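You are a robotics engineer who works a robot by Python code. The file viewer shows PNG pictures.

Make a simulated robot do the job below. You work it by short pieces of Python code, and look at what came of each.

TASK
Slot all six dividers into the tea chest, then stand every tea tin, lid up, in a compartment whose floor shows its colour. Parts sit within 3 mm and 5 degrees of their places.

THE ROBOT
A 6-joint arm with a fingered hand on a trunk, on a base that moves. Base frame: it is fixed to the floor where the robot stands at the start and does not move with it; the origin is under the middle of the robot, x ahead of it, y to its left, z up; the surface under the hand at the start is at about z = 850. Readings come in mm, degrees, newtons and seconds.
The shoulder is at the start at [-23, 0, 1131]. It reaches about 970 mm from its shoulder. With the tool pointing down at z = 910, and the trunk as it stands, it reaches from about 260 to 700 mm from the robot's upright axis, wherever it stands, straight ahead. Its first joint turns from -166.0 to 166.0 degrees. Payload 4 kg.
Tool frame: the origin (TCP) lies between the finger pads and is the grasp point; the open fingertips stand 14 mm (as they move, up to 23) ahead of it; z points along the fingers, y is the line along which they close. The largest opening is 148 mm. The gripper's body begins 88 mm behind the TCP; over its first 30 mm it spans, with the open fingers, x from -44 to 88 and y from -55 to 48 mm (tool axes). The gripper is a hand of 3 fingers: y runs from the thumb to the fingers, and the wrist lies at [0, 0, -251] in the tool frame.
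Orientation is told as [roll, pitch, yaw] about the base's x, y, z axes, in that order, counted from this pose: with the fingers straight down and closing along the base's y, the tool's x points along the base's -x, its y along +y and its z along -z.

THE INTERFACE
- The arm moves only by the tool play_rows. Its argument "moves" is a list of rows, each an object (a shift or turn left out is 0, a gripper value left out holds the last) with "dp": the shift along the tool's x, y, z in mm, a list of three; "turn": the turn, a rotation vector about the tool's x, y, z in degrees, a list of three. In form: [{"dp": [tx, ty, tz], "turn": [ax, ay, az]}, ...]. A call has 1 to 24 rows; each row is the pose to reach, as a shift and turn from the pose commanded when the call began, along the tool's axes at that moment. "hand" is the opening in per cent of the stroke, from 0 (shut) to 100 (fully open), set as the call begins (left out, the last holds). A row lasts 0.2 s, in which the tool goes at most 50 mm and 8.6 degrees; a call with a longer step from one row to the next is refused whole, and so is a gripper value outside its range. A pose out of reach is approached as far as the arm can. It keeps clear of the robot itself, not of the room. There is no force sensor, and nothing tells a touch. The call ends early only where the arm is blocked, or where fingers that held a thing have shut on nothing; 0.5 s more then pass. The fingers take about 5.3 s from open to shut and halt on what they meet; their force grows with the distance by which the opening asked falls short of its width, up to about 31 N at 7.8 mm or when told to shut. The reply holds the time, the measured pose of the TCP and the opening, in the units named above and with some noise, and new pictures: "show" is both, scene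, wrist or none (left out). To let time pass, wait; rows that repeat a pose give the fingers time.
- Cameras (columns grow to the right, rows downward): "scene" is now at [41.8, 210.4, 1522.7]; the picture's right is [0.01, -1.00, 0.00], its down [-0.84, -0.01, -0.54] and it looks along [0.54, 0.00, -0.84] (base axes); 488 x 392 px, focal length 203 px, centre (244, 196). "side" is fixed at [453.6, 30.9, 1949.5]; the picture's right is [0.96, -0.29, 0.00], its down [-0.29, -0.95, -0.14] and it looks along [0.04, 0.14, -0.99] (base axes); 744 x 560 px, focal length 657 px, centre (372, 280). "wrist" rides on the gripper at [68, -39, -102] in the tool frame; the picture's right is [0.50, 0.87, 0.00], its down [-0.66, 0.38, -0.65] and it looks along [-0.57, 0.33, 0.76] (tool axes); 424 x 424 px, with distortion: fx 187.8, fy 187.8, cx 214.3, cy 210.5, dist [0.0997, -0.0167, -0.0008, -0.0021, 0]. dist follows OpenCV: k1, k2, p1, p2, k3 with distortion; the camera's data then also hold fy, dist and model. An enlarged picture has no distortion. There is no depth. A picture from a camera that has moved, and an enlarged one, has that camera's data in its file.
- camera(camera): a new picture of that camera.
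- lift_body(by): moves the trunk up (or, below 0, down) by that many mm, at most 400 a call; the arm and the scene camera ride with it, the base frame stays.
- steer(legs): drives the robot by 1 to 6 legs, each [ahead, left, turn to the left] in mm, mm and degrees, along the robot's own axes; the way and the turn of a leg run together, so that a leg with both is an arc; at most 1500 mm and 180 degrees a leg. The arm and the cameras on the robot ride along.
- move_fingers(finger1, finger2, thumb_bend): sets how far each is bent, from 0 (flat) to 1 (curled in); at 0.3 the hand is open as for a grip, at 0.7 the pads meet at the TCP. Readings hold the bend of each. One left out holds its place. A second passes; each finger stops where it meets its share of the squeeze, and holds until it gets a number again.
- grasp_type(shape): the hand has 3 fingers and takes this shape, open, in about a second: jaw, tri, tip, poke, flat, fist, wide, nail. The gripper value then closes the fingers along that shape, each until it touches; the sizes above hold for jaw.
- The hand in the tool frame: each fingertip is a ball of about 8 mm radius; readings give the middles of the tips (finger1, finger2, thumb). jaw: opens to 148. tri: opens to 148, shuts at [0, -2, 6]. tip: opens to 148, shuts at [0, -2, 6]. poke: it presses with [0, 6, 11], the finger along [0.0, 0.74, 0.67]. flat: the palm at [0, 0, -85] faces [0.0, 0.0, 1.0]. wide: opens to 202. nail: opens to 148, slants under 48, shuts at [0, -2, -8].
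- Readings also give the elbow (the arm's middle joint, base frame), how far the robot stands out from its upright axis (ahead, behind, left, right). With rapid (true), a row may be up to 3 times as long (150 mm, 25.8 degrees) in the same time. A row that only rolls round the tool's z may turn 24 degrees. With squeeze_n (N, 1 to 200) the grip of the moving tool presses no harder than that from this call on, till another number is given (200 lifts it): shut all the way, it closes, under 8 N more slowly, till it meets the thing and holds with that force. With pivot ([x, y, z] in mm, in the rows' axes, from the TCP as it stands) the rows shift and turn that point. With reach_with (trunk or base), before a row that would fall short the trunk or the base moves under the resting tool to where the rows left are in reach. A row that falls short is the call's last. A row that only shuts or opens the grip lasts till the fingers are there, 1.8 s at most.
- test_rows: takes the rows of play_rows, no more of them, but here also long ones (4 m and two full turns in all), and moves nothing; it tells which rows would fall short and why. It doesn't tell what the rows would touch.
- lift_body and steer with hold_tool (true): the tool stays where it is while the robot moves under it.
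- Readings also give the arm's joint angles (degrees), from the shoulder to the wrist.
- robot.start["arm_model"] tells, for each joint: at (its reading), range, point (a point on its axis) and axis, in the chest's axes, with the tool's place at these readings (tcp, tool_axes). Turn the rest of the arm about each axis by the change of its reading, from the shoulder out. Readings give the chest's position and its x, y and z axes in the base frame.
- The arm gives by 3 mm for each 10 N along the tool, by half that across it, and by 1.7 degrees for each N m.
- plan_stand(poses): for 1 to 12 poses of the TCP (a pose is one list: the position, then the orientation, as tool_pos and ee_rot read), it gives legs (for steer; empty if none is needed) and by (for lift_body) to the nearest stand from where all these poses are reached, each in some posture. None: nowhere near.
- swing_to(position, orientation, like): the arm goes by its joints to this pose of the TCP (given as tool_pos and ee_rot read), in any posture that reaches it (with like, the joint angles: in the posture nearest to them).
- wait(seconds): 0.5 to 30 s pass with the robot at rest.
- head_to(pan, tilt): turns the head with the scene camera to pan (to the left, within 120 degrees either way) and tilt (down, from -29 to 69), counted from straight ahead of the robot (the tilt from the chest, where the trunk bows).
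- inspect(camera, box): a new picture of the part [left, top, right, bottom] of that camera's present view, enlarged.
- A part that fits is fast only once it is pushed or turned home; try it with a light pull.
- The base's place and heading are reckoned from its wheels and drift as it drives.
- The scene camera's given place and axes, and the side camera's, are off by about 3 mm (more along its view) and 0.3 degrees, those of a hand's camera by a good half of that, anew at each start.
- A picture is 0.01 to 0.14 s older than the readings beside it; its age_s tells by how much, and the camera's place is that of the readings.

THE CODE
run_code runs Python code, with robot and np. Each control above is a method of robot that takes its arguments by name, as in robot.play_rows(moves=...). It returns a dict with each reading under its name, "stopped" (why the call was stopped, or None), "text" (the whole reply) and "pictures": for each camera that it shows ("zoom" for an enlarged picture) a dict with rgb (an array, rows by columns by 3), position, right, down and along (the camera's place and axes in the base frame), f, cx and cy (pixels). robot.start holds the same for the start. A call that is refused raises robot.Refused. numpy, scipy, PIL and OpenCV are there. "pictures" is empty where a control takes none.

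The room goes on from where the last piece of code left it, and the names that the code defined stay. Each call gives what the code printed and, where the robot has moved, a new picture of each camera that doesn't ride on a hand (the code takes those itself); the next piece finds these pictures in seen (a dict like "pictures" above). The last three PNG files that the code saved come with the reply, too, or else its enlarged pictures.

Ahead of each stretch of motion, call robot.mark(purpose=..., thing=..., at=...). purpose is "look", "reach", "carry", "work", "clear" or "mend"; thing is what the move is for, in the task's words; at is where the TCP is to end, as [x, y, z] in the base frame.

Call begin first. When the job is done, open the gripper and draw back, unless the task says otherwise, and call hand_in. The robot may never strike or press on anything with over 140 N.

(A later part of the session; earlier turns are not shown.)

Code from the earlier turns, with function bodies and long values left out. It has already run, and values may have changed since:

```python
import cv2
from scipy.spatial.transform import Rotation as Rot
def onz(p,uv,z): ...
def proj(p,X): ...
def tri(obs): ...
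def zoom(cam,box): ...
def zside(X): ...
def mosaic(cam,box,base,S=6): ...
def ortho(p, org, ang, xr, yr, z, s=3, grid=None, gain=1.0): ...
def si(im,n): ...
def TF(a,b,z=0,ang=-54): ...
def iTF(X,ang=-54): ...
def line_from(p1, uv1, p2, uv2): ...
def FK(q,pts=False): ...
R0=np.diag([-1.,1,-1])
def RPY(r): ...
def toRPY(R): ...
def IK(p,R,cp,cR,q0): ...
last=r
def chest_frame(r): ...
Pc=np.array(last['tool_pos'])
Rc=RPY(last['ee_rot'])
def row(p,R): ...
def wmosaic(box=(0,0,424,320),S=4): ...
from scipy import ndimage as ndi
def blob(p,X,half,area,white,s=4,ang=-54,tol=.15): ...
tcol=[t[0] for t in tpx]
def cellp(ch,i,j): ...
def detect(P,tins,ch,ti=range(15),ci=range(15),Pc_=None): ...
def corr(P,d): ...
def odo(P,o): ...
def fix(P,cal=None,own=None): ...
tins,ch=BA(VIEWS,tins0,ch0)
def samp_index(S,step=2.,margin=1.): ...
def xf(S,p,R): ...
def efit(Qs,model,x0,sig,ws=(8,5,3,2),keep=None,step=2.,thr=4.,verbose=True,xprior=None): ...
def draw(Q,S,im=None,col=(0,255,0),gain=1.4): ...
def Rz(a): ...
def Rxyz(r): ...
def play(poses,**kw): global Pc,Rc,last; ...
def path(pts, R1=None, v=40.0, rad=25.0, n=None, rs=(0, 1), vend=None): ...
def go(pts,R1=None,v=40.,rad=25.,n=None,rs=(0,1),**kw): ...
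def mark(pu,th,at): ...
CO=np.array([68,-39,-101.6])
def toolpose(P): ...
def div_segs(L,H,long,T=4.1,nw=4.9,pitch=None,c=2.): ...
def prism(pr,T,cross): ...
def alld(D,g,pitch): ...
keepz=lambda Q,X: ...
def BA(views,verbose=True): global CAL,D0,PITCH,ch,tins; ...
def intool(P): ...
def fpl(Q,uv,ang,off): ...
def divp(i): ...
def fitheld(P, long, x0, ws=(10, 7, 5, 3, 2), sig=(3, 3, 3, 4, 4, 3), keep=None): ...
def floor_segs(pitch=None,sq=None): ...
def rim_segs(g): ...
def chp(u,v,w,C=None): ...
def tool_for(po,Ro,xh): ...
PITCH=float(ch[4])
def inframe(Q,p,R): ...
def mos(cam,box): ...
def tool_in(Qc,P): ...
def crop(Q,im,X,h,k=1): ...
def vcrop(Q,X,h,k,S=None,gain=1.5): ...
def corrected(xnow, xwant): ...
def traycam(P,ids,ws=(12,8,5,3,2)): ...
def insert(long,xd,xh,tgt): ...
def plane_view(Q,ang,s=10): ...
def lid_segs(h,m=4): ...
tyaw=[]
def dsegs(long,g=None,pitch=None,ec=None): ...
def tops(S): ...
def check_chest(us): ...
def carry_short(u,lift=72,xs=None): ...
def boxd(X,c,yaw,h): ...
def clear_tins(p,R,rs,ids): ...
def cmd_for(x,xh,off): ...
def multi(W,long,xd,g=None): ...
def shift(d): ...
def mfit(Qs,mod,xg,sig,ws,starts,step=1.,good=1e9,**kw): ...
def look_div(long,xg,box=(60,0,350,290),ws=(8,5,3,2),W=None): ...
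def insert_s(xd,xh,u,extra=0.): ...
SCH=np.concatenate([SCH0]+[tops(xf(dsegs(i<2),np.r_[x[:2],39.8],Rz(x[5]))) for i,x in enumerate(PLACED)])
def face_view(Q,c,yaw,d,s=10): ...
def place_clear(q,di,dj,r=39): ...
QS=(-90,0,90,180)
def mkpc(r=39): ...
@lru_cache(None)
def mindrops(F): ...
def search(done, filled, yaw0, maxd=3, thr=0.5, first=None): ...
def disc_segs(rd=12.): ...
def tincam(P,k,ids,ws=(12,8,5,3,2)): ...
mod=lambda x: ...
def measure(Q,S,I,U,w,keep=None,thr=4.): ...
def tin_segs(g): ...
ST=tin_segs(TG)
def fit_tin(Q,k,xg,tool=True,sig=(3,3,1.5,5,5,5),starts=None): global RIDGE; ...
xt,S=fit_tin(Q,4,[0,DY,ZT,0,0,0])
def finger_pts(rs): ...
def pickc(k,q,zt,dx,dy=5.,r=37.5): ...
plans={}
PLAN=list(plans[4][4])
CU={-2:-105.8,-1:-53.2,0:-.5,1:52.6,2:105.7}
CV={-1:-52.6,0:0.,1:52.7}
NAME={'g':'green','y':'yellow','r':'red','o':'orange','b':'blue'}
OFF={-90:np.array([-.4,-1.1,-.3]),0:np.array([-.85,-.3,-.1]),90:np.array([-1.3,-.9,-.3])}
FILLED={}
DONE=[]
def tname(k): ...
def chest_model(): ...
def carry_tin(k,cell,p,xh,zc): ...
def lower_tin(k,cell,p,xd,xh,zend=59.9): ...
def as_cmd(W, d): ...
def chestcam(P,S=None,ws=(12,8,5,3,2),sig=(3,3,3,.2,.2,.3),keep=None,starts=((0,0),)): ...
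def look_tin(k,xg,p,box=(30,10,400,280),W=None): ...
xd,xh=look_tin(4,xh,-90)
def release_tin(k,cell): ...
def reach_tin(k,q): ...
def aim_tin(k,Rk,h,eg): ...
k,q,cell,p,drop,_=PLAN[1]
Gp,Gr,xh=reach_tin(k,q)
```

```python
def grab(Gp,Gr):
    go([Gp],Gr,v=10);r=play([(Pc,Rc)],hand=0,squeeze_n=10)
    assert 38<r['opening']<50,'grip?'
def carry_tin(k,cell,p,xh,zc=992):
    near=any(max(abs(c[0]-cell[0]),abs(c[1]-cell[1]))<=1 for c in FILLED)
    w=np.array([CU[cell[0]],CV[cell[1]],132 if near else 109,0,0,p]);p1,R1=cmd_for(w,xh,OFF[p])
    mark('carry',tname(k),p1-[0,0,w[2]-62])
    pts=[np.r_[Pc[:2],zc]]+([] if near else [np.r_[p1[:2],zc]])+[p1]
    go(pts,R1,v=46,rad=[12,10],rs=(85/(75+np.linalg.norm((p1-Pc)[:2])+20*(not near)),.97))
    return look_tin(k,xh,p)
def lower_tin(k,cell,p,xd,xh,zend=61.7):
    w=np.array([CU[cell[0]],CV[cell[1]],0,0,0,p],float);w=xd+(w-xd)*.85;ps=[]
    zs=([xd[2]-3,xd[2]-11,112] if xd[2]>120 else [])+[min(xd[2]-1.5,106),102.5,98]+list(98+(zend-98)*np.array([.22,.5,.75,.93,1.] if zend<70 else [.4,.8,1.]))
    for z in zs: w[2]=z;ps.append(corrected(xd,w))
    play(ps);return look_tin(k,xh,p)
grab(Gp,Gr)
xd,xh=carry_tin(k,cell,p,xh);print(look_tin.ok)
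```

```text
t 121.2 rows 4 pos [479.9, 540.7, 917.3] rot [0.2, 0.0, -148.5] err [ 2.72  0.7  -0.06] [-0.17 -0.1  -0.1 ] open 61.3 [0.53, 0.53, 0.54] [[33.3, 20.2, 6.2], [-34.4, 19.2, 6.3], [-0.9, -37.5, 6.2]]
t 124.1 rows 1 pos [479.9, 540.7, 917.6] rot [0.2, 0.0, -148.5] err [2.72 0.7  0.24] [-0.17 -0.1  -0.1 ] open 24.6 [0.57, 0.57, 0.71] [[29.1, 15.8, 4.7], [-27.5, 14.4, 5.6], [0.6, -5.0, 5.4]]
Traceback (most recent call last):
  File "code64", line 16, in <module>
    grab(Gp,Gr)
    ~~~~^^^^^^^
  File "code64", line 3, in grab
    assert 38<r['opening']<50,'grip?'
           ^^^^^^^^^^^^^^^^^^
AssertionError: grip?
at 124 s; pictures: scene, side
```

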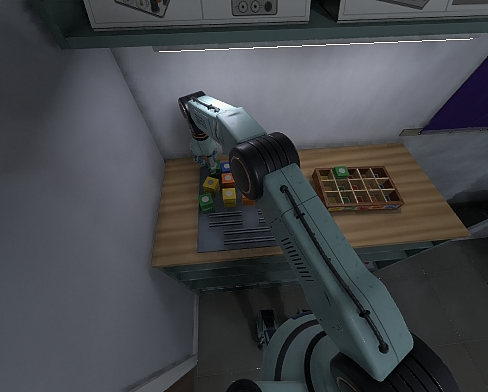

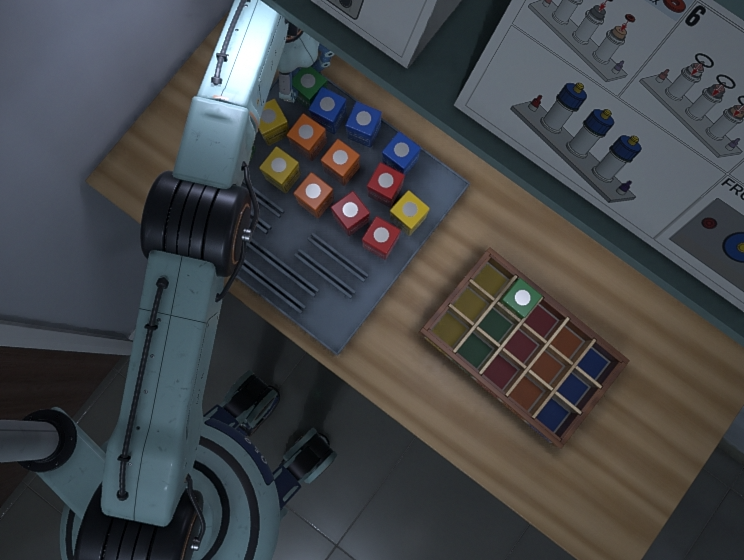

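```python
W=wmosaic((90,60,350,290));Q=intool(W);xt,S=fit_tin(Q,0,[0.5,23.5,-1,0,0,0],sig=(3,3,1.5,8,8,8),starts=[np.array([0,0,0,a,0,c]) for a in (0,4,-4,8) for c in (0,4,-4,8,-8)]);si(draw(Q,S),'z1.png')
z=zoom('side',[260,40,384,133]);si((z['rgb']*1.5).clip(0,255).astype(np.uint8),'z2.png');print(last['text'])
```

```text
n [289] med 0.16 in 284 x [ 0.96 24.08 -0.53  1.4  -0.05 -1.96] sd [0.08 0.06 0.11 0.08 0.08 0.09]
t: 124.1
tool_pos: [479.9, 540.7, 917.6]
ee_rot: [0.2, 0.0, -148.5]
opening: 24.6
shape: jaw
bend: [0.57, 0.57, 0.71]
fingertips: [[29.1, 15.8, 4.7], [-27.5, 14.4, 5.6], [0.6, -5.0, 5.4]]
joint angles: [-31.1, 60.5, 0.0, 42.1, -4.1, 71.4, 120.8]
elbow: [318.2, 242.3, 1244.6]
joints allow a turn about the tool's z of: [50.0, -290.0]
trunk travel left (down, up): [-280.0, 37.0]
robot x, y, heading: [153.8, -58.3, 30.0]
stands out: [671.0, 274.0, 418.0, 260.0]
chest position: [111.8, -83.2, 1135.7]
chest axes: [[0.8582, 0.4975, -0.1265], [-0.5015, 0.8652, 0.0], [0.1094, 0.0634, 0.992]]
head pan, tilt: [0.4, 57.1]
at 124 s; pictures: z1.png, z2.png
```

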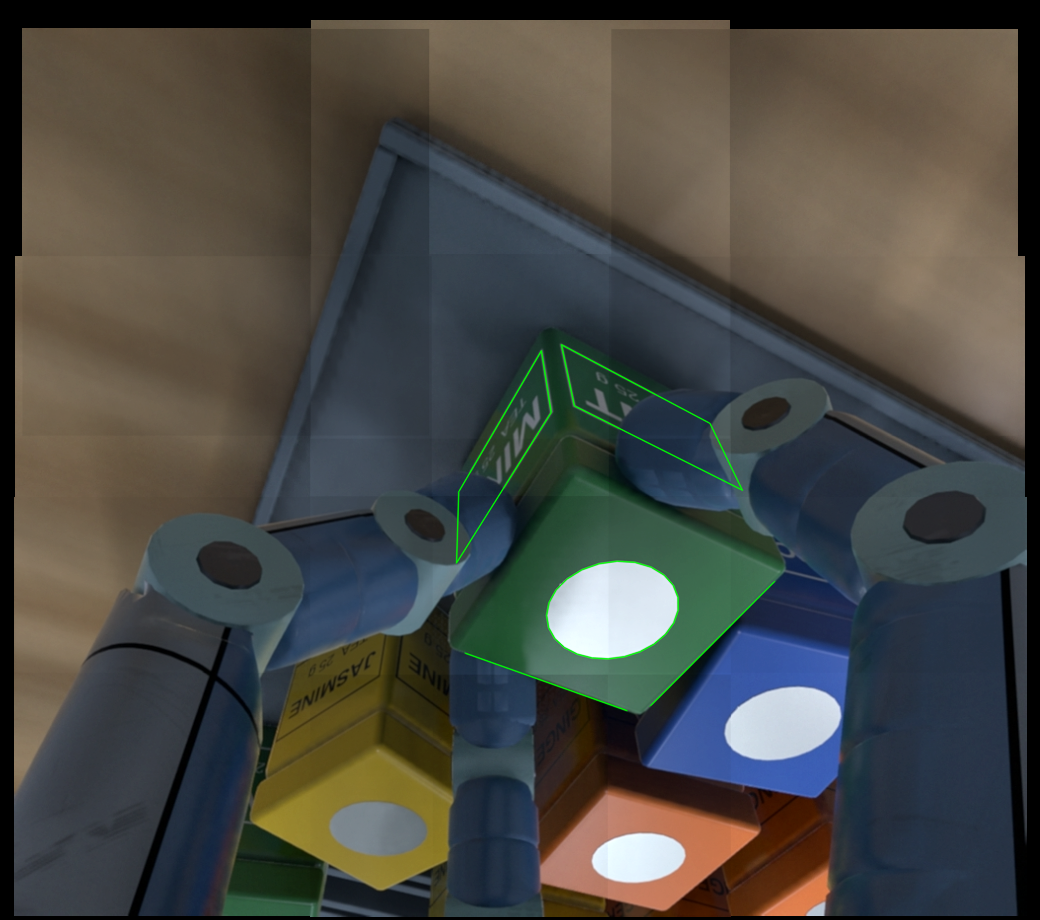

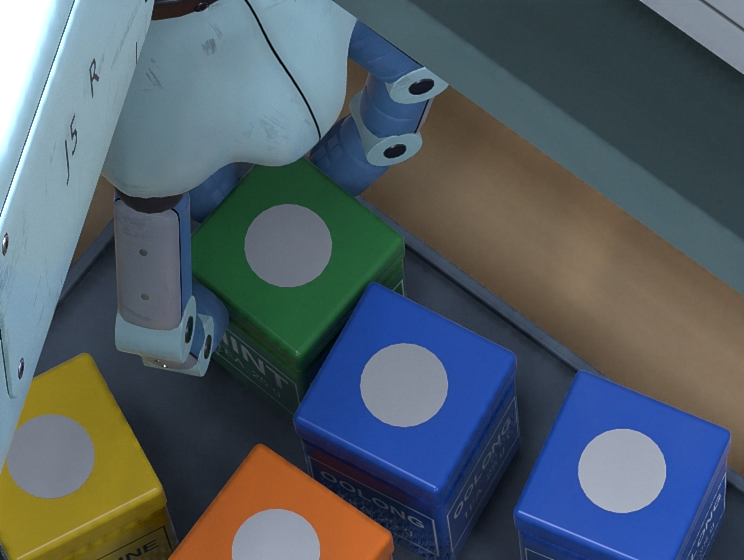

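```python
w=np.array([CU[cell[0]],CV[cell[1]],133,0,0,p]);p1,R1=cmd_for(w,xt,OFF[p])
mark('carry',tname(k),p1-[0,0,71])
b=Pc+Rc@[0,-2.5,0]
go([b+[0,0,5],np.r_[b[:2],993],p1],R1,v=44,rad=[2,12],rs=(.15,.97))
xd,xh=look_tin(k,xt,p);print(look_tin.ok)
```

```text
t 128.5 rows 20 pos [649.7, 34.3, 989.6] rot [1.4, 0.3, -58.9] err [ 0.44  0.36 -0.24] [ 0.17  0.1  -0.02] open 24.3 [0.57, 0.57, 0.7] [[28.7, 15.3, 5.2], [-27.9, 16.0, 4.9], [0.5, -3.0, 4.7]]
 n [287] med 0.12 in 287 x [ 0.96 24.09 -0.31  1.63 -0.39 -1.62] sd [0.06 0.06 0.08 0.07 0.08 0.09]
 n [1499] med 0.33 in 1136 x [-0.84  0.26 -0.07 -0.07 -0.08  0.04] sd [0.02 0.03 0.04 0.03 0.02 0.01]
tool-cmd (chest) [ 0.15 -0.68  0.02] tin [-52.16  -0.36 132.94  -0.13  -0.09  -0.44] bottom [-52.06  -0.5   72.64]
True
at 129 s; pictures: scene, side, z1.png
```

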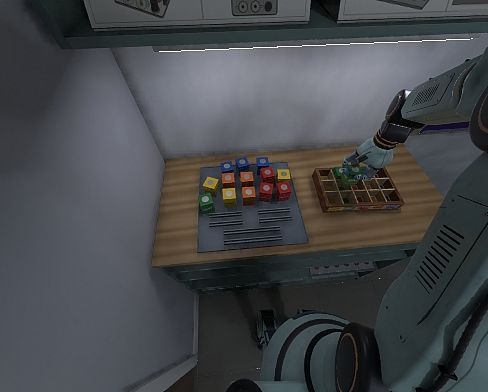

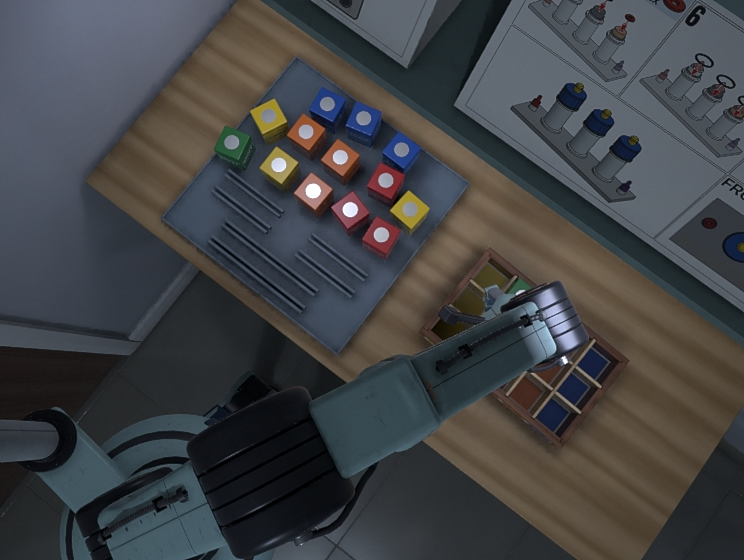

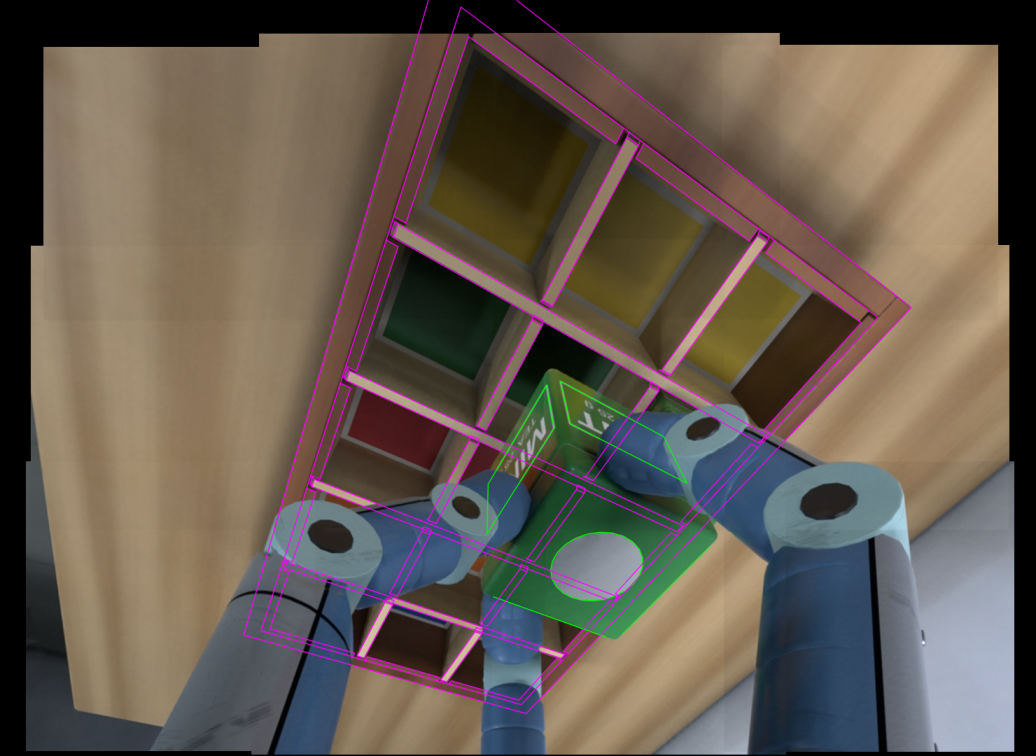

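```python
def remeasure(ids):
    P=fix(mos('side',[205,50,465,262]))
    for j in ids:
        b=blob(P,tins[j],30,452,True);c=b[1]
        x=mfit([P],lambda x:xf(lid_segs(x[1]),c+[0,0,-.7],Rz(x[0])),[tyaw[j],22.7],np.array([20,.3]),(4,3,2),[np.array([a,0.]) for a in (0,-4,4,-8,8)],verbose=False)
        if np.linalg.norm(c-tins[j])>.4 or abs(x[0]-tyaw[j])>2: print('tin',j,'moved',iTF(c-tins[j]),x[0]-tyaw[j]);tins[j]=c;tyaw[j]=x[0]
remeasure([j for j in range(15) if j not in (4,0)])
OFF[0]=np.array([-.3,-.5,0])
xd,xh=lower_tin(k,cell,p,xd,xh)
assert abs(xd[2]-62.1)<1.2
release_tin(k,cell)
k,q,cell,p,drop,_=PLAN[2]
Gp,Gr,xh=reach_tin(k,q);print(aim_tin.ok)
```

```text
Traceback (most recent call last):
  File "code67", line 7, in <module>
    remeasure([j for j in range(15) if j not in (4,0)])
    ~~~~~~~~~^^^^^^^^^^^^^^^^^^^^^^^^^^^^^^^^^^^^^^^^^^
  File "code67", line 5, in remeasure
    x=mfit([P],lambda x:xf(lid_segs(x[1]),c+[0,0,-.7],Rz(x[0])),[tyaw[j],22.7],np.array([20,.3]),(4,3,2),[np.array([a,0.]) for a in (0,-4,4,-8,8)],verbose=False)
  File "code44", line 4, in mfit
    x=efit(Qs,mod,np.array(xg)+d,sig,ws=ws,step=step,verbose=False,xprior=xg,**kw)
TypeError: efit() got multiple values for keyword argument 'verbose'
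at 129 s; pictures: 719_zoom.png, 720_zoom.png, 721_zoom.png
```

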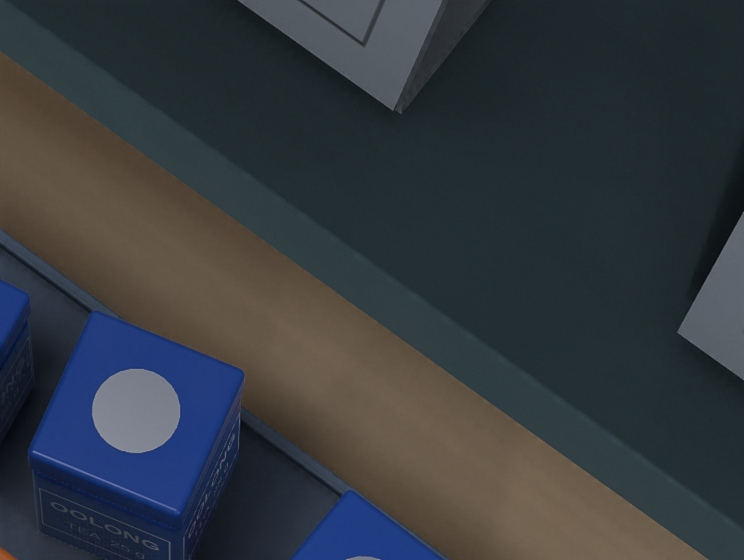

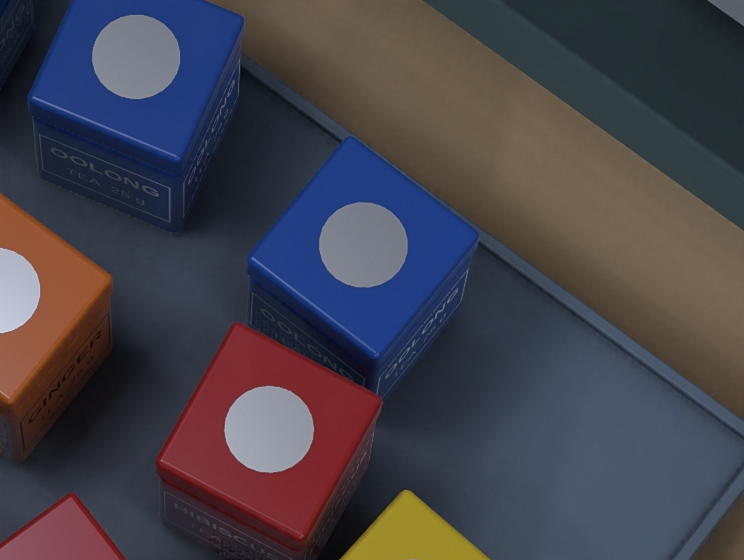

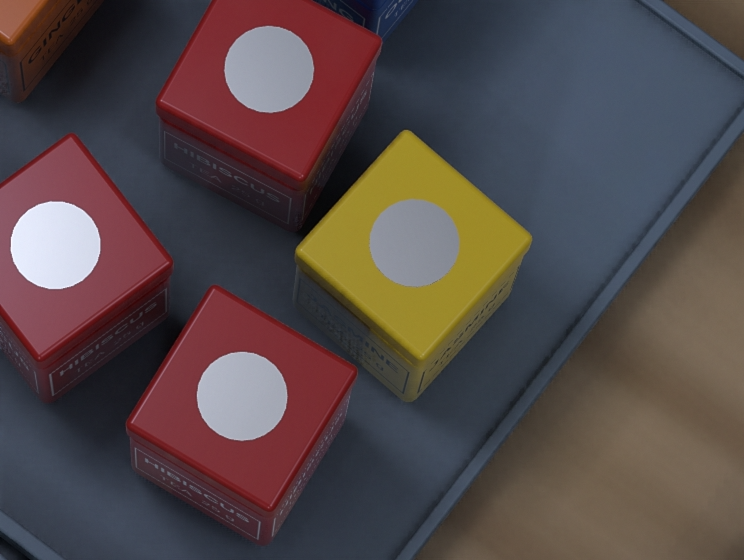

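```python
import io,contextlib
def remeasure(ids):
    P=fix(mos('side',[205,50,465,262]))
    for j in ids:
        b=blob(P,tins[j],30,452,True)
        if not b: print('tin',j,'not seen');continue
        c=b[1]
        with contextlib.redirect_stdout(io.StringIO()):
            x=mfit([P],lambda x:xf(lid_segs(x[1]),c+[0,0,-.7],Rz(x[0])),[tyaw[j],22.7],np.array([20,.3]),(4,3,2),[np.array([a,0.]) for a in (0,-4,4,-8,8)])
        if np.linalg.norm(c-tins[j])>.4 or abs(x[0]-tyaw[j])>2.5: print('tin',j,'moved',iTF(c-tins[j]),x[0]-tyaw[j]);tins[j]=c;tyaw[j]=x[0]
remeasure([j for j in range(15) if j not in (4,0)])
OFF[0]=np.array([-.3,-.5,0]);print(k,cell,p)
xd,xh=lower_tin(k,cell,p,xd,xh)
assert abs(xd[2]-62.1)<1.2
release_tin(k,cell)
k,q,cell,p,drop,_=PLAN[2]
Gp,Gr,xh=reach_tin(k,q);print(aim_tin.ok)
```

```text
tin 1 moved [4.14 0.09 0.  ] -5.013582041013223
0 (-1, 0) 0
t 131.0 rows 11 pos [648.7, 35.2, 918.7] rot [1.3, 0.3, -58.9] err [-0.42  0.48  0.15] [-0.01  0.25 -0.39] open 24.4 [0.57, 0.57, 0.7] [[28.7, 15.3, 5.2], [-27.9, 16.0, 4.9], [0.5, -3.0, 4.7]]
 n [161] med 0.15 in 152 x [ 0.85 24.16 -0.42  0.84 -0.15 -1.92] sd [0.12 0.12 0.18 0.18 0.2  0.24]
 n [1076] med 0.35 in 768 x [ 0.13  0.28 -0.   -0.11 -0.04 -0.02] sd [0.02 0.02 0.03 0.02 0.02 0.01]
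tool-cmd (chest) [-0.38 -0.92 -0.01] tin [-53.3   -0.24  61.72   0.61   0.07  -0.13] bottom [-53.37   0.41   1.43]
t 132.6 rows 1 pos [649.5, 34.6, 917.6] rot [1.4, 0.3, -58.5] err [ 0.38 -0.12 -0.95] [0.04 0.16 0.01] open 62.2 [0.53, 0.53, 0.53] [[33.7, 19.1, 6.5], [-33.8, 19.3, 5.7], [0.8, -38.4, 5.1]]
grip [ 0.4  5.  -1. ] room 4.3
t 136.3 rows 17 pos [340.7, 449.7, 941.2] rot [0.0, -0.1, -40.8] err [ 0.55 -0.47 -0.19] [-0.07 -0.08 -0.28] open 62.1 [0.53, 0.53, 0.53] [[33.7, 19.1, 6.5], [-33.8, 19.3, 5.7], [0.8, -38.4, 5.1]]
 n [359] med 0.19 in 298 x [ 2.09  4.66 22.76 -0.16  0.08 -0.23] sd [0.08 0.05 0.15 0.06 0.08 0.08]
go down by [ -1.46  -0.77 -23.76] turn 0.2
True
at 136 s; pictures: scene, side, z1.png, z2.png
```

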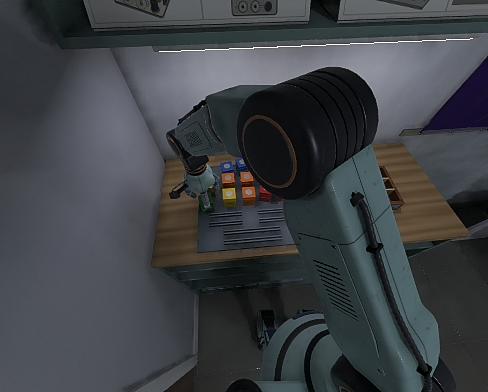

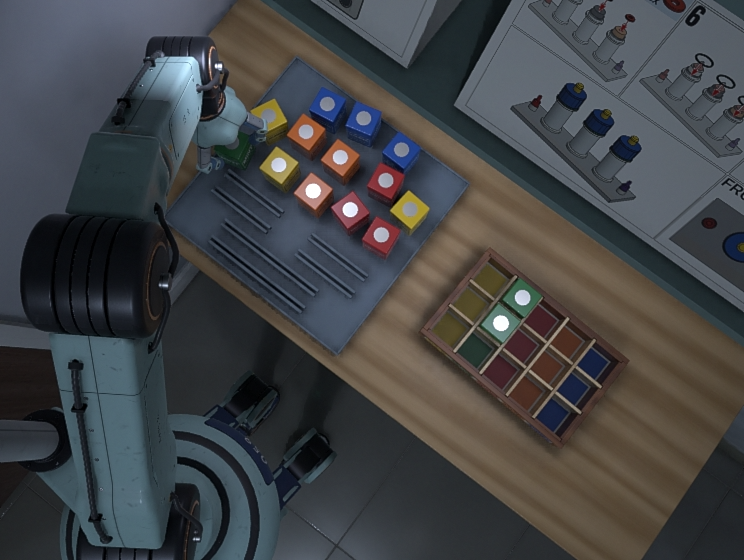

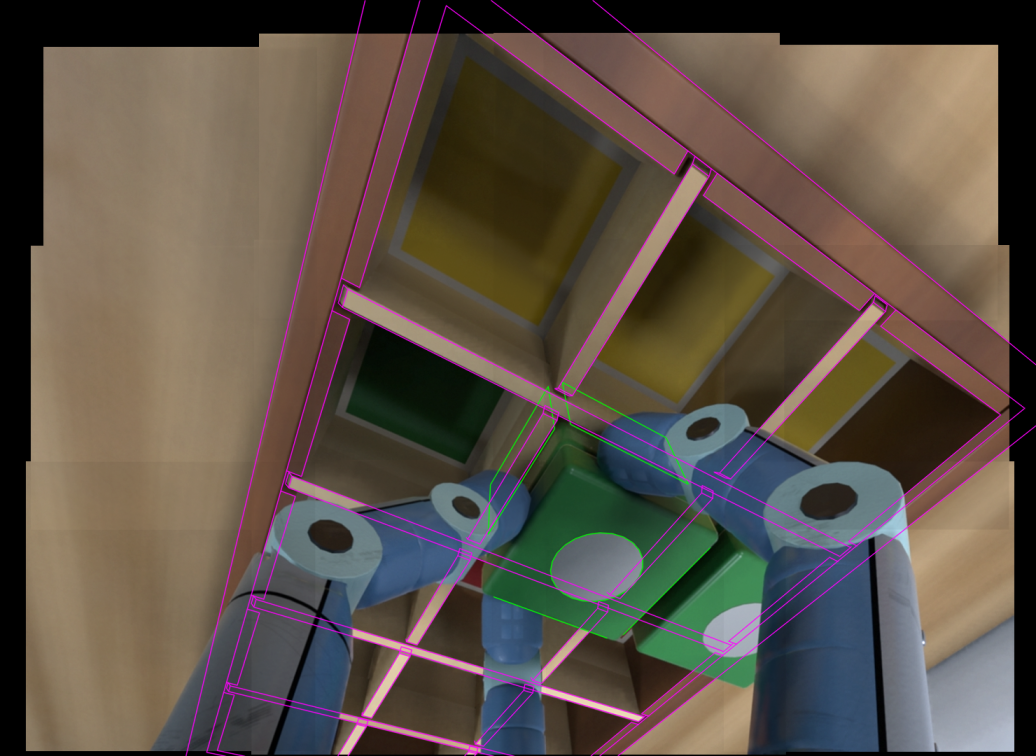

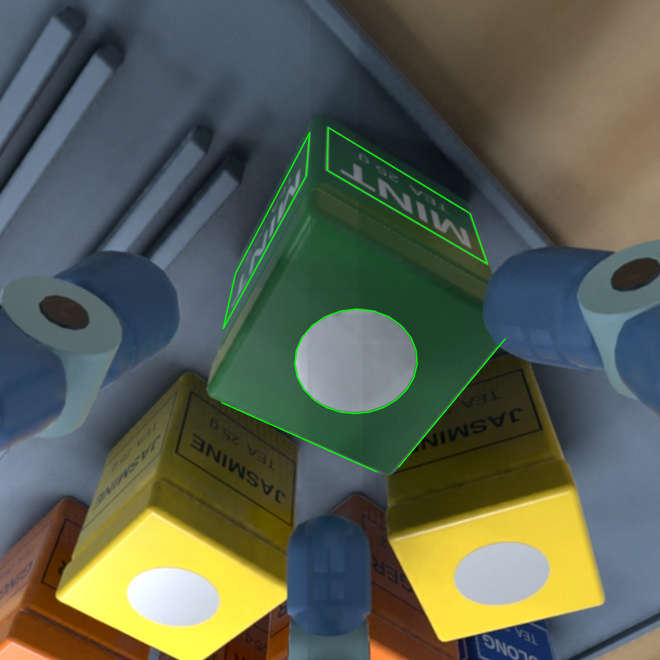

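```python
def grab(Gp,Gr):
    global last
    go([Gp],Gr,v=10);r=robot.move_fingers(finger1=.66,finger2=.66,thumb_bend=.625);last=r
    print('t',r['t'],r['opening'],r['bend'],r['fingertips'],r['stopped'])
    f=r['fingertips'];assert 53<f[0][0]-f[1][0]<61,'grip?'
grab(Gp,Gr)
W=wmosaic((115,70,315,270));Q=intool(W);xt,S=fit_tin(Q,k,xh);si(vcrop(Q,[0,0,15],330,1.3,S),'z1.png')
```

```text
t 137.4 rows 4 pos [340.5, 451.3, 917.6] rot [-0.1, -0.1, -40.6] err [ 1.83  0.4  -0.03] [-0.14 -0.01 -0.31] open 62.1 [0.53, 0.53, 0.53] [[33.7, 19.1, 6.5], [-33.8, 19.3, 5.7], [0.8, -38.4, 5.1]]
t 138.7 34.2 [0.55, 0.55, 0.63] [[29.2, 17.3, 10.1], [-30.7, 18.8, 10.6], [0.5, -22.3, 6.5]] None
 n [320] med 0.18 in 280 x [-0.08  6.15 -0.74  1.17  0.06 -0.35] sd [0.07 0.05 0.1  0.08 0.07 0.09]
at 139 s; pictures: scene, side, z1.png
```

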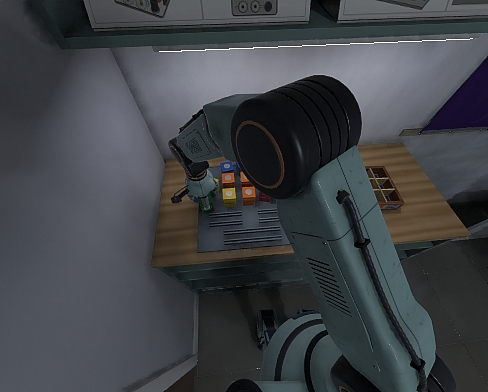

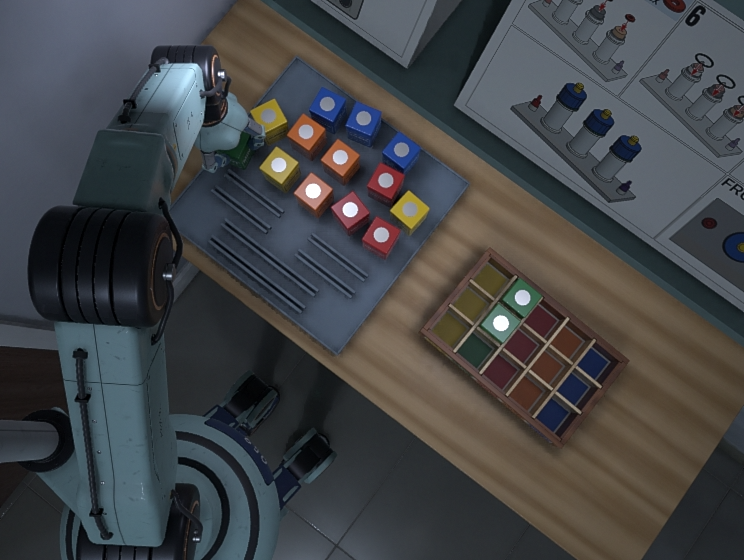

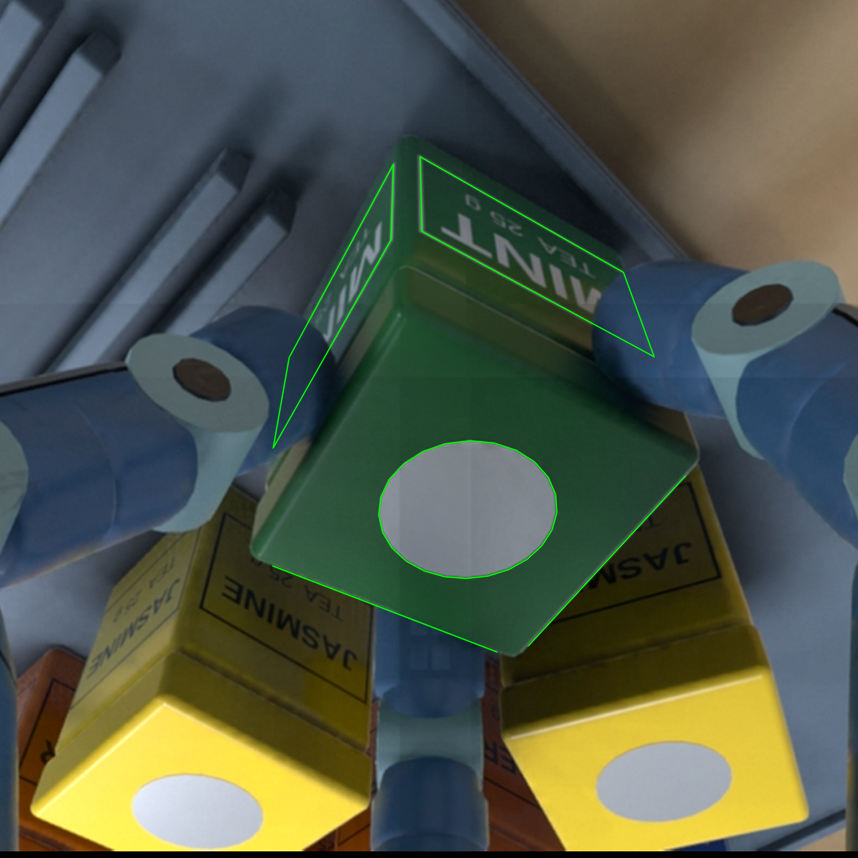

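```python
xd,xh=carry_tin(k,cell,p,xt);print(look_tin.ok)
```

```text
t 142.6 rows 18 pos [619.6, 14.8, 988.7] rot [1.1, -0.1, -57.5] err [-0.35 -1.01 -0.29] [-0.07  0.03 -0.22] open 31.7 [0.55, 0.54, 0.64] [[29.0, 18.0, 9.4], [-30.7, 18.8, 10.6], [-0.5, -17.8, 5.0]]
 n [319] med 0.10 in 282 x [-0.44 11.32 -0.44  3.64  0.17  0.23] sd [0.06 0.05 0.09 0.07 0.07 0.08]
 n [1502] med 0.29 in 1143 x [ 0.19  0.82  0.63 -0.07 -0.05  0.09] sd [0.02 0.03 0.04 0.03 0.02 0.01]
tool-cmd (chest) [-0.46 -1.4  -0.66] tin [-52.93 -48.33 131.15  -2.45   0.16  -0.75] bottom [-53.13 -50.91  70.91]
True
at 143 s; pictures: scene, side, z1.png
```

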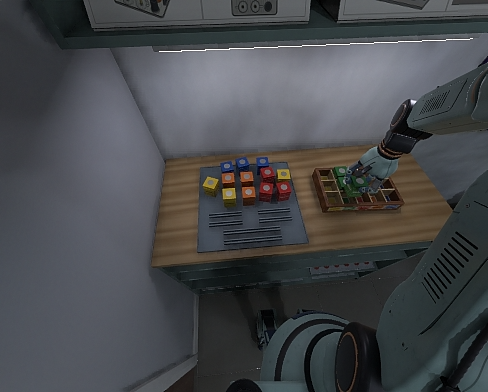

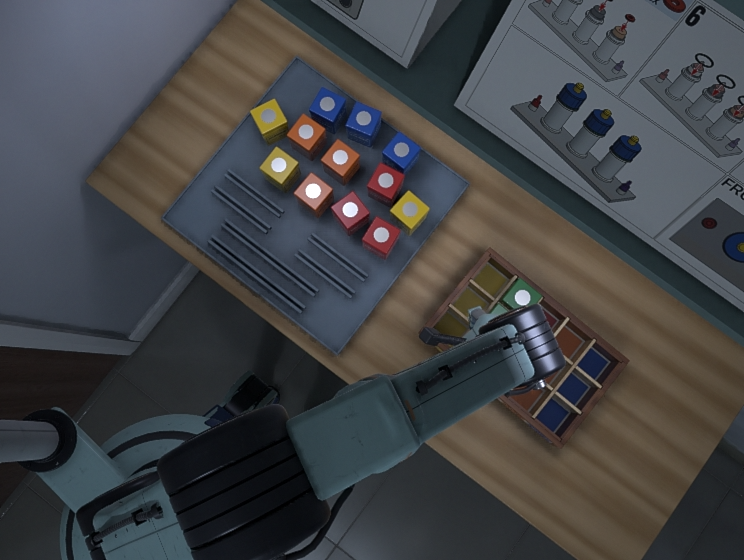

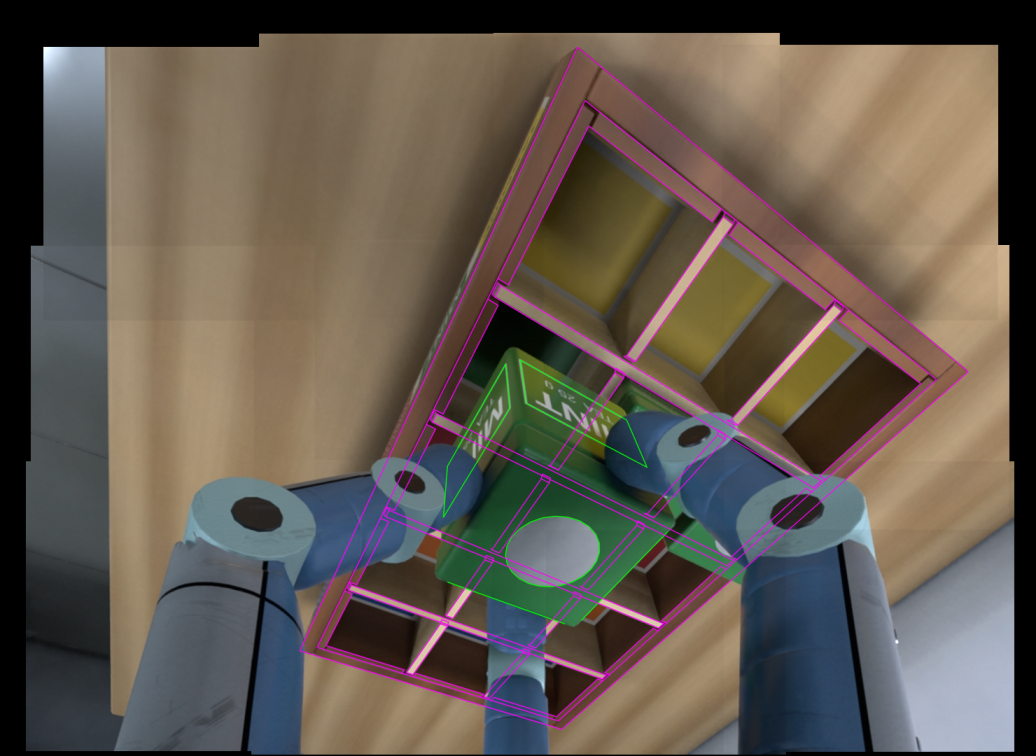

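```python
def to_mouth(k,cell,p,xd,xh):
    w=np.array([CU[cell[0]],CV[cell[1]],0,0,0,p],float);ps=[]
    for z in (xd[2]-2,xd[2]-8,114,108.5,107): w[2]=z;ps.append(corrected(xd,w))
    play(ps);return look_tin(k,xh,p)
h0=xh.copy();xd,xh=to_mouth(k,cell,p,xd,xh)
assert look_tin.ok and abs(xh[1]-h0[1])<.5 and abs(xh[3]-h0[3])<.7
xd,xh=lower_tin(k,cell,p,xd,xh)
```

```text
t 143.9 rows 5 pos [617.3, 13.2, 964.3] rot [3.7, -0.2, -56.5] err [ 0.99 -0.4  -0.12] [ 0.07 -0.05  0.04] open 31.7 [0.55, 0.54, 0.64] [[29.0, 18.0, 9.4], [-30.7, 18.8, 10.6], [-0.5, -17.8, 5.0]]
 n [321] med 0.10 in 302 x [-0.44 11.32 -0.42  3.66  0.16  0.22] sd [0.06 0.05 0.08 0.07 0.07 0.08]
 n [1464] med 0.27 in 1142 x [-0.34  0.33  0.63 -0.07 -0.02  0.02] sd [0.02 0.03 0.04 0.03 0.02 0.01]
tool-cmd (chest) [ 0.05 -0.94 -0.69] tin [-52.72 -52.15 107.04   0.11  -0.01   0.09] bottom [-52.71 -52.03  46.74]
t 145.8 rows 8 pos [615.5, 13.9, 919.1] rot [3.7, -0.2, -56.5] err [-0.26  0.15  0.01] [ 0.11 -0.13  0.12] open 31.6 [0.55, 0.54, 0.64] [[29.0, 18.0, 9.4], [-30.7, 18.8, 10.6], [-0.5, -17.8, 5.0]]
 n [186] med 0.22 in 169 x [-0.48 11.35 -0.63  3.43  0.28 -0.03] sd [0.08 0.06 0.12 0.17 0.17 0.17]
 n [1001] med 0.29 in 794 x [-0.12  0.74  0.56 -0.09 -0.02  0.08] sd [0.03 0.03 0.03 0.02 0.02 0.01]
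tool-cmd (chest) [-0.25 -1.26 -0.64] tin [-53.42 -52.84  61.98   0.36   0.1    0.36] bottom [-53.53 -52.46   1.68]
at 146 s; pictures: scene, side, z1.png
```

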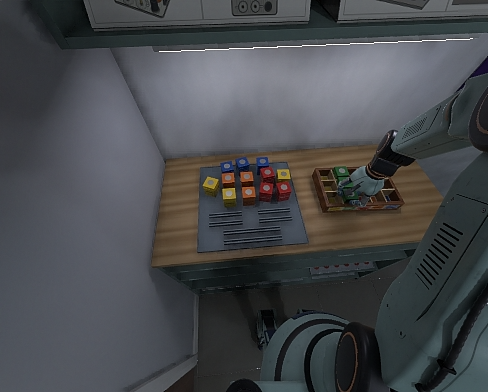

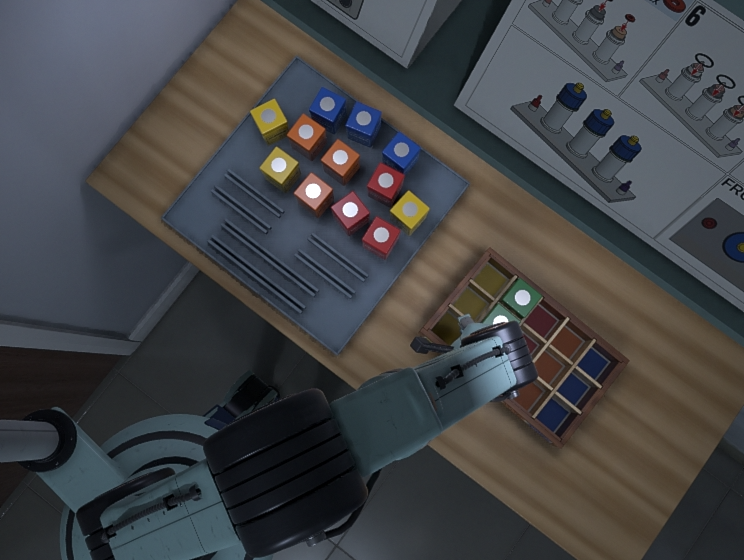

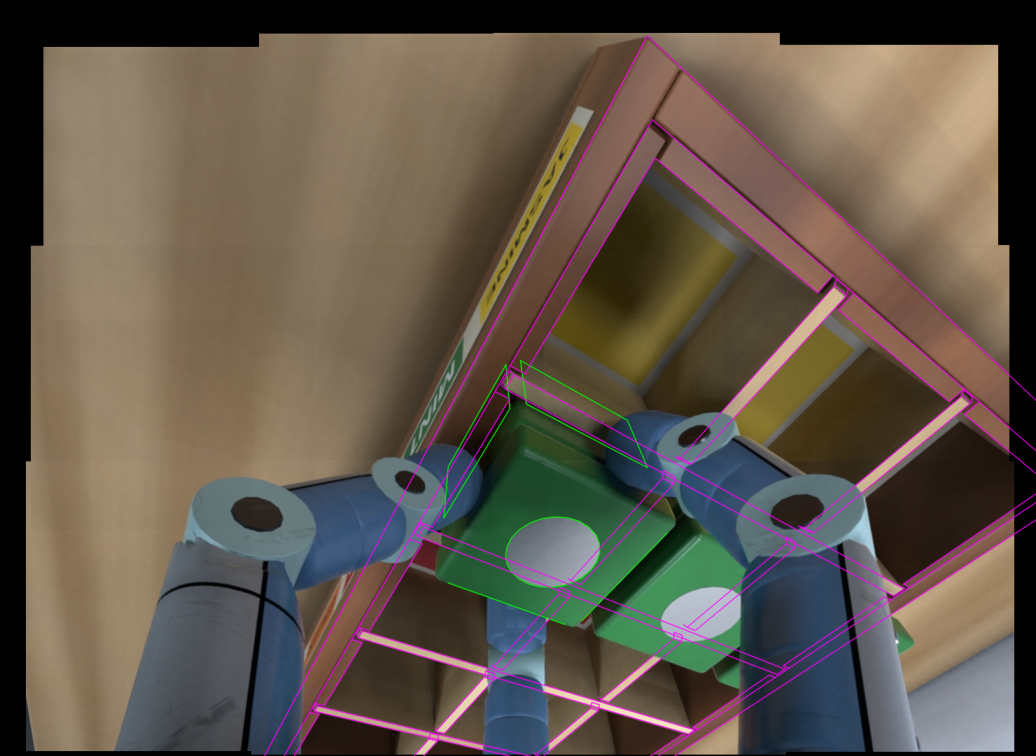

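```python
def release_tin(k,cell):
    global last
    mark('clear',tname(k),Pc+[0,0,35]);r=robot.move_fingers(finger1=.535,finger2=.535,thumb_bend=.58);last=r;FILLED[cell]=k;DONE.append(k)
    print('t',r['t'],r['opening'],r['bend'],r['fingertips'],r['stopped'])
    f=r['fingertips'];assert f[0][0]-f[1][0]>63.5 and f[2][1]<-27,'not open'
def pickc(k,q,zt,dx,dy=5.,r=38):
    R=RPY([0,0,tyaw[k]+q]);return clear_tins(tins[k]-R@[dx,dy,zt]+[0,0,.6],R,[r,r,30],range(15))
PC_={(k_,q_):np.max([pickc(k_,q_,1.,dx) for dx in (-1.2,0,1.2)],0) for k_ in range(15) for q_ in QS}
release_tin(k,cell)
print(mindrops(frozenset(FILLED)))
best=search(DONE,list(FILLED),-57,maxd=4,thr=.3);print(best[0])
for s in best[4]: print(tcol[s[0]],s)
```

```text
t 147.1 49.5 [0.51, 0.51, 0.58] [[36.1, 20.9, 7.8], [-38.0, 20.7, 8.0], [1.0, -31.8, 5.6]] None
4
2618.4763462646615
r (8, 0, (0, -1), 90, False, 4.1)
o (7, 90, (1, -1), 90, False, 0.4)
r (14, 90, (0, 1), 90, False, 0.5)
r (13, 90, (0, 0), 90, True, 6.0)
o (12, 90, (1, 1), 90, False, 17.6)
b (2, 90, (2, 1), 90, False, 11.1)
y (11, 0, (-2, -1), -90, False, 5.6)
y (9, -90, (-2, 1), -90, False, 20.0)
b (3, -90, (2, 0), 0, False, 20.0)
o (6, 0, (1, 0), 0, True, 8.7)
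b (1, 0, (2, -1), 0, True, 20.0)
y (5, 0, (-2, 0), 0, True, 20.0)
at 147 s; pictures: scene, side
```

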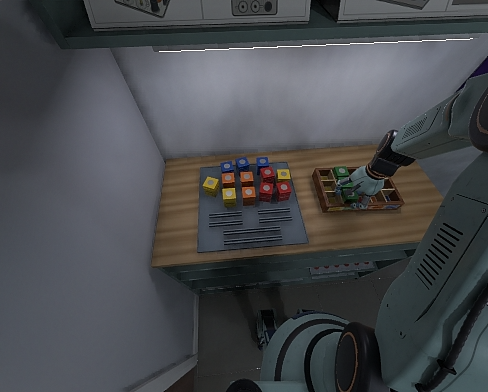

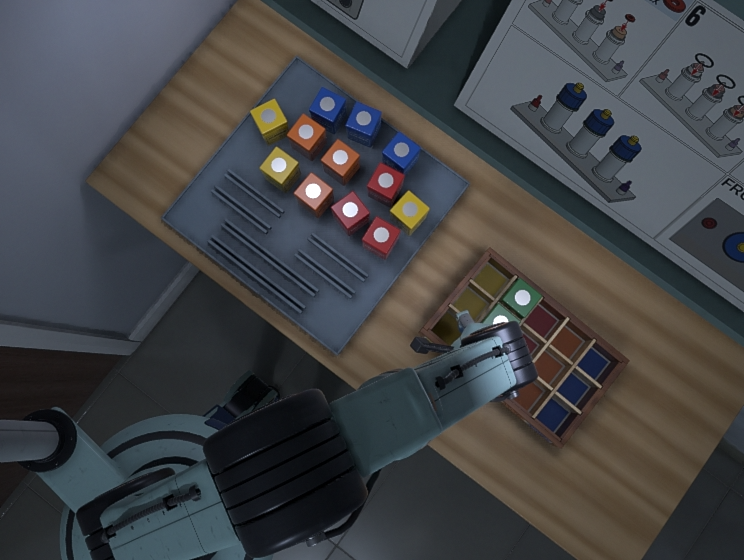

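```python
PLAN=PLAN[:3]+list(best[4])
W=wmosaic((50,130,380,230));si((W['rgb']*1.4).clip(0,255).astype(np.uint8),'z1.png')
rem=[j for j in range(15) if j not in DONE and j!=8]
for zt in (1,2.5):
    for dx in (-2,0,2): c=pickc(8,0,zt-2,dx,r=42.6);print(zt,dx,[(j,round(c[j],1)) for j in rem if c[j]<8])
def caps(W):
    Q=intool(W);g=cv2.GaussianBlur(W['rgb'].astype(np.float32),(0,0),1.5);out=[]
    teal=(g[...,1]>g[...,0]*1.08)&(abs(g[...,2]/(g[...,1]+1)-1.05)<.13)&(g[...,1]>50)
    lab,n=ndi.label(ndi.binary_fill_holes(teal)&~teal)
    for i in range(1,n+1):
        a=(lab==i).sum()
        if 700<a<5000:
            v,u=ndi.center_of_mass(lab==i);out.append((a,'thumb' if u<W['cx'] else 'f1',fpl(Q,(u,v),-90 if u<W['cx'] else 30,10.5 if a>2000 else 10)))
    return out
print(caps(W));print(caps(look_tin.W))
```

```text
1 -2 [(7, np.float64(2.7)), (9, np.float64(4.8)), (13, np.float64(5.5))]
1 0 [(7, np.float64(4.3)), (9, np.float64(4.4)), (13, np.float64(6.3))]
1 2 [(7, np.float64(5.2)), (9, np.float64(4.3)), (13, np.float64(7.0))]
2.5 -2 [(7, np.float64(3.4)), (9, np.float64(4.8)), (13, np.float64(6.0))]
2.5 0 [(7, np.float64(5.1)), (9, np.float64(4.4)), (13, np.float64(6.8))]
2.5 2 [(7, np.float64(6.5)), (9, np.float64(4.3)), (13, np.float64(7.5))]
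[(np.int64(1100), 'f1', array([ 54.09, -10.57])), (np.int64(1078), 'thumb', array([ 40.61, -14.13])), (np.int64(3364), 'f1', array([ 59.49, -42.95])), (np.int64(3293), 'thumb', array([ 57.92, -42.29]))]
[(np.int64(952), 'f1', array([46.18, -9.63])), (np.int64(966), 'thumb', array([ 29.94, -13.7 ])), (np.int64(2875), 'f1', array([ 53.45, -40.92])), (np.int64(2728), 'thumb', array([ 50.43, -39.64]))]
at 147 s; pictures: z1.png
```

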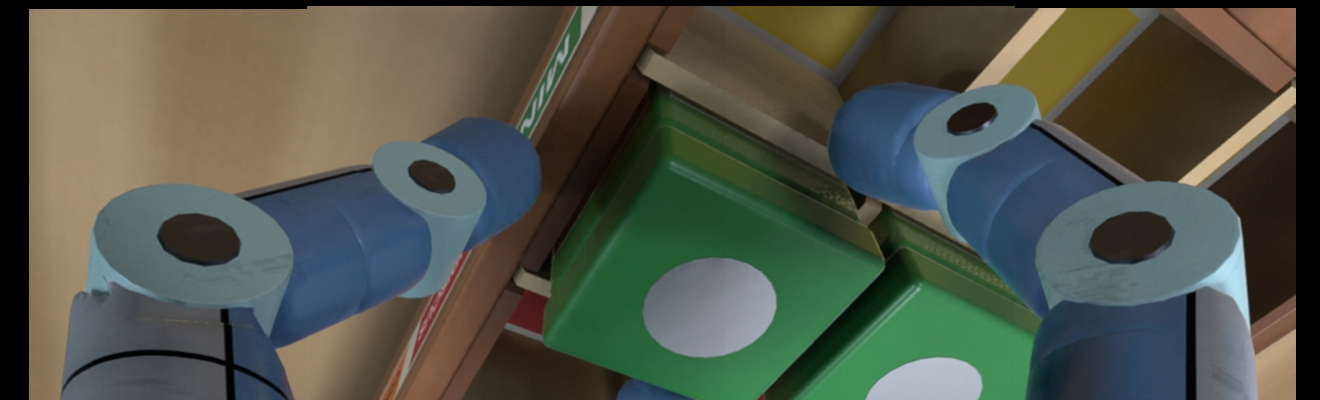

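```python
def cur_r():
    f=np.array(last['fingertips']);return list(np.linalg.norm(f[:,:2],axis=1))
def pickc(k,q,zt,dx,dy=5.,rs=(38,38,30)):
    R=RPY([0,0,tyaw[k]+q]);return clear_tins(tins[k]-R@[dx,dy,zt]+[0,0,.6],R,rs,range(15))
def reach_tin(k,q,hand=None,force=None):
    rem=[j for j in range(15) if j not in DONE and j!=k];rs=cur_r() if hand is None else [8+.74*hand]*3
    zs=(2.5,) if [s for s in PLAN if s[0]==k][0][4] else (1.,2.5)
    opts=[(zt,dx,min(list(pickc(k,q,zt,dx,rs=rs)[rem])+[20])) for zt in zs for dx in (0,-1.2,1.2)]
    good=[o for o in opts if o[2]>=3];zt,dx,cl=good[0] if good else max(opts,key=lambda o:o[2])
    assert cl>.3,opts
    Rk=RPY([0,0,tyaw[k]+q]);h=np.array([dx+.2,5.,zt]);Gk=tins[k]-Rk@h;eg=TF(.4,-.4,-.8);print('grip',h,'room %.1f'%cl)
    mark('reach',tname(k),Gk)
    go([np.r_[Pc[:2],968],np.r_[(Gk-eg)[:2],964],Gk-eg+[0,0,24]],Rk,v=47,rad=[14,10],rs=(.12,.95),**({} if hand is None else {'hand':hand}))
    return aim_tin(k,Rk,h,eg)
def grab(Gp,Gr):
    global last
    go([Gp],Gr,v=10);r=robot.move_fingers(finger1=.66,finger2=.66,thumb_bend=.612);last=r
    print('t',r['t'],r['opening'],r['bend'],r['fingertips'],r['stopped'])
    f=r['fingertips'];assert 53<f[0][0]-f[1][0]<62.5,'grip?'
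OFF[0]=np.array([-.2,-1.,-.4]);OFF[90]=np.array([-.2,-1.,-.4])
k,q,cell,p,drop,_=PLAN[3]
Gp,Gr,xh=reach_tin(k,q);assert aim_tin.ok
grab(Gp,Gr)
```

```text
grip [0.2 5.  1. ] room 4.7
t 149.7 rows 11 pos [562.9, 317.0, 944.9] rot [0.3, -0.1, -45.6] err [ 2.49 -0.2   1.51] [ 0.14 -0.28 -0.25] open 46.6 [0.53, 0.53, 0.57] [[34.2, 19.9, 6.1], [-34.5, 20.0, 6.4], [1.0, -31.8, 5.6]]
 n [353] med 0.17 in 286 x [ 0.45  4.4  25.55  0.28  0.06 -0.43] sd [0.07 0.06 0.15 0.11 0.06 0.1 ]
go down by [ -0.16  -0.48 -24.55] turn 0.4
t 150.9 rows 4 pos [561.1, 317.0, 919.2] rot [-0.2, 0.1, -45.2] err [ 1.17 -0.05  0.36] [-0.07  0.21 -0.28] open 46.6 [0.53, 0.53, 0.57] [[34.2, 19.9, 6.1], [-34.5, 20.0, 6.4], [1.0, -31.8, 5.6]]
t 152.2 35.6 [0.55, 0.55, 0.6] [[28.7, 16.7, 9.8], [-29.4, 17.0, 9.4], [0.3, -24.6, 5.9]] None
at 152 s; pictures: scene, side, z2.png
```

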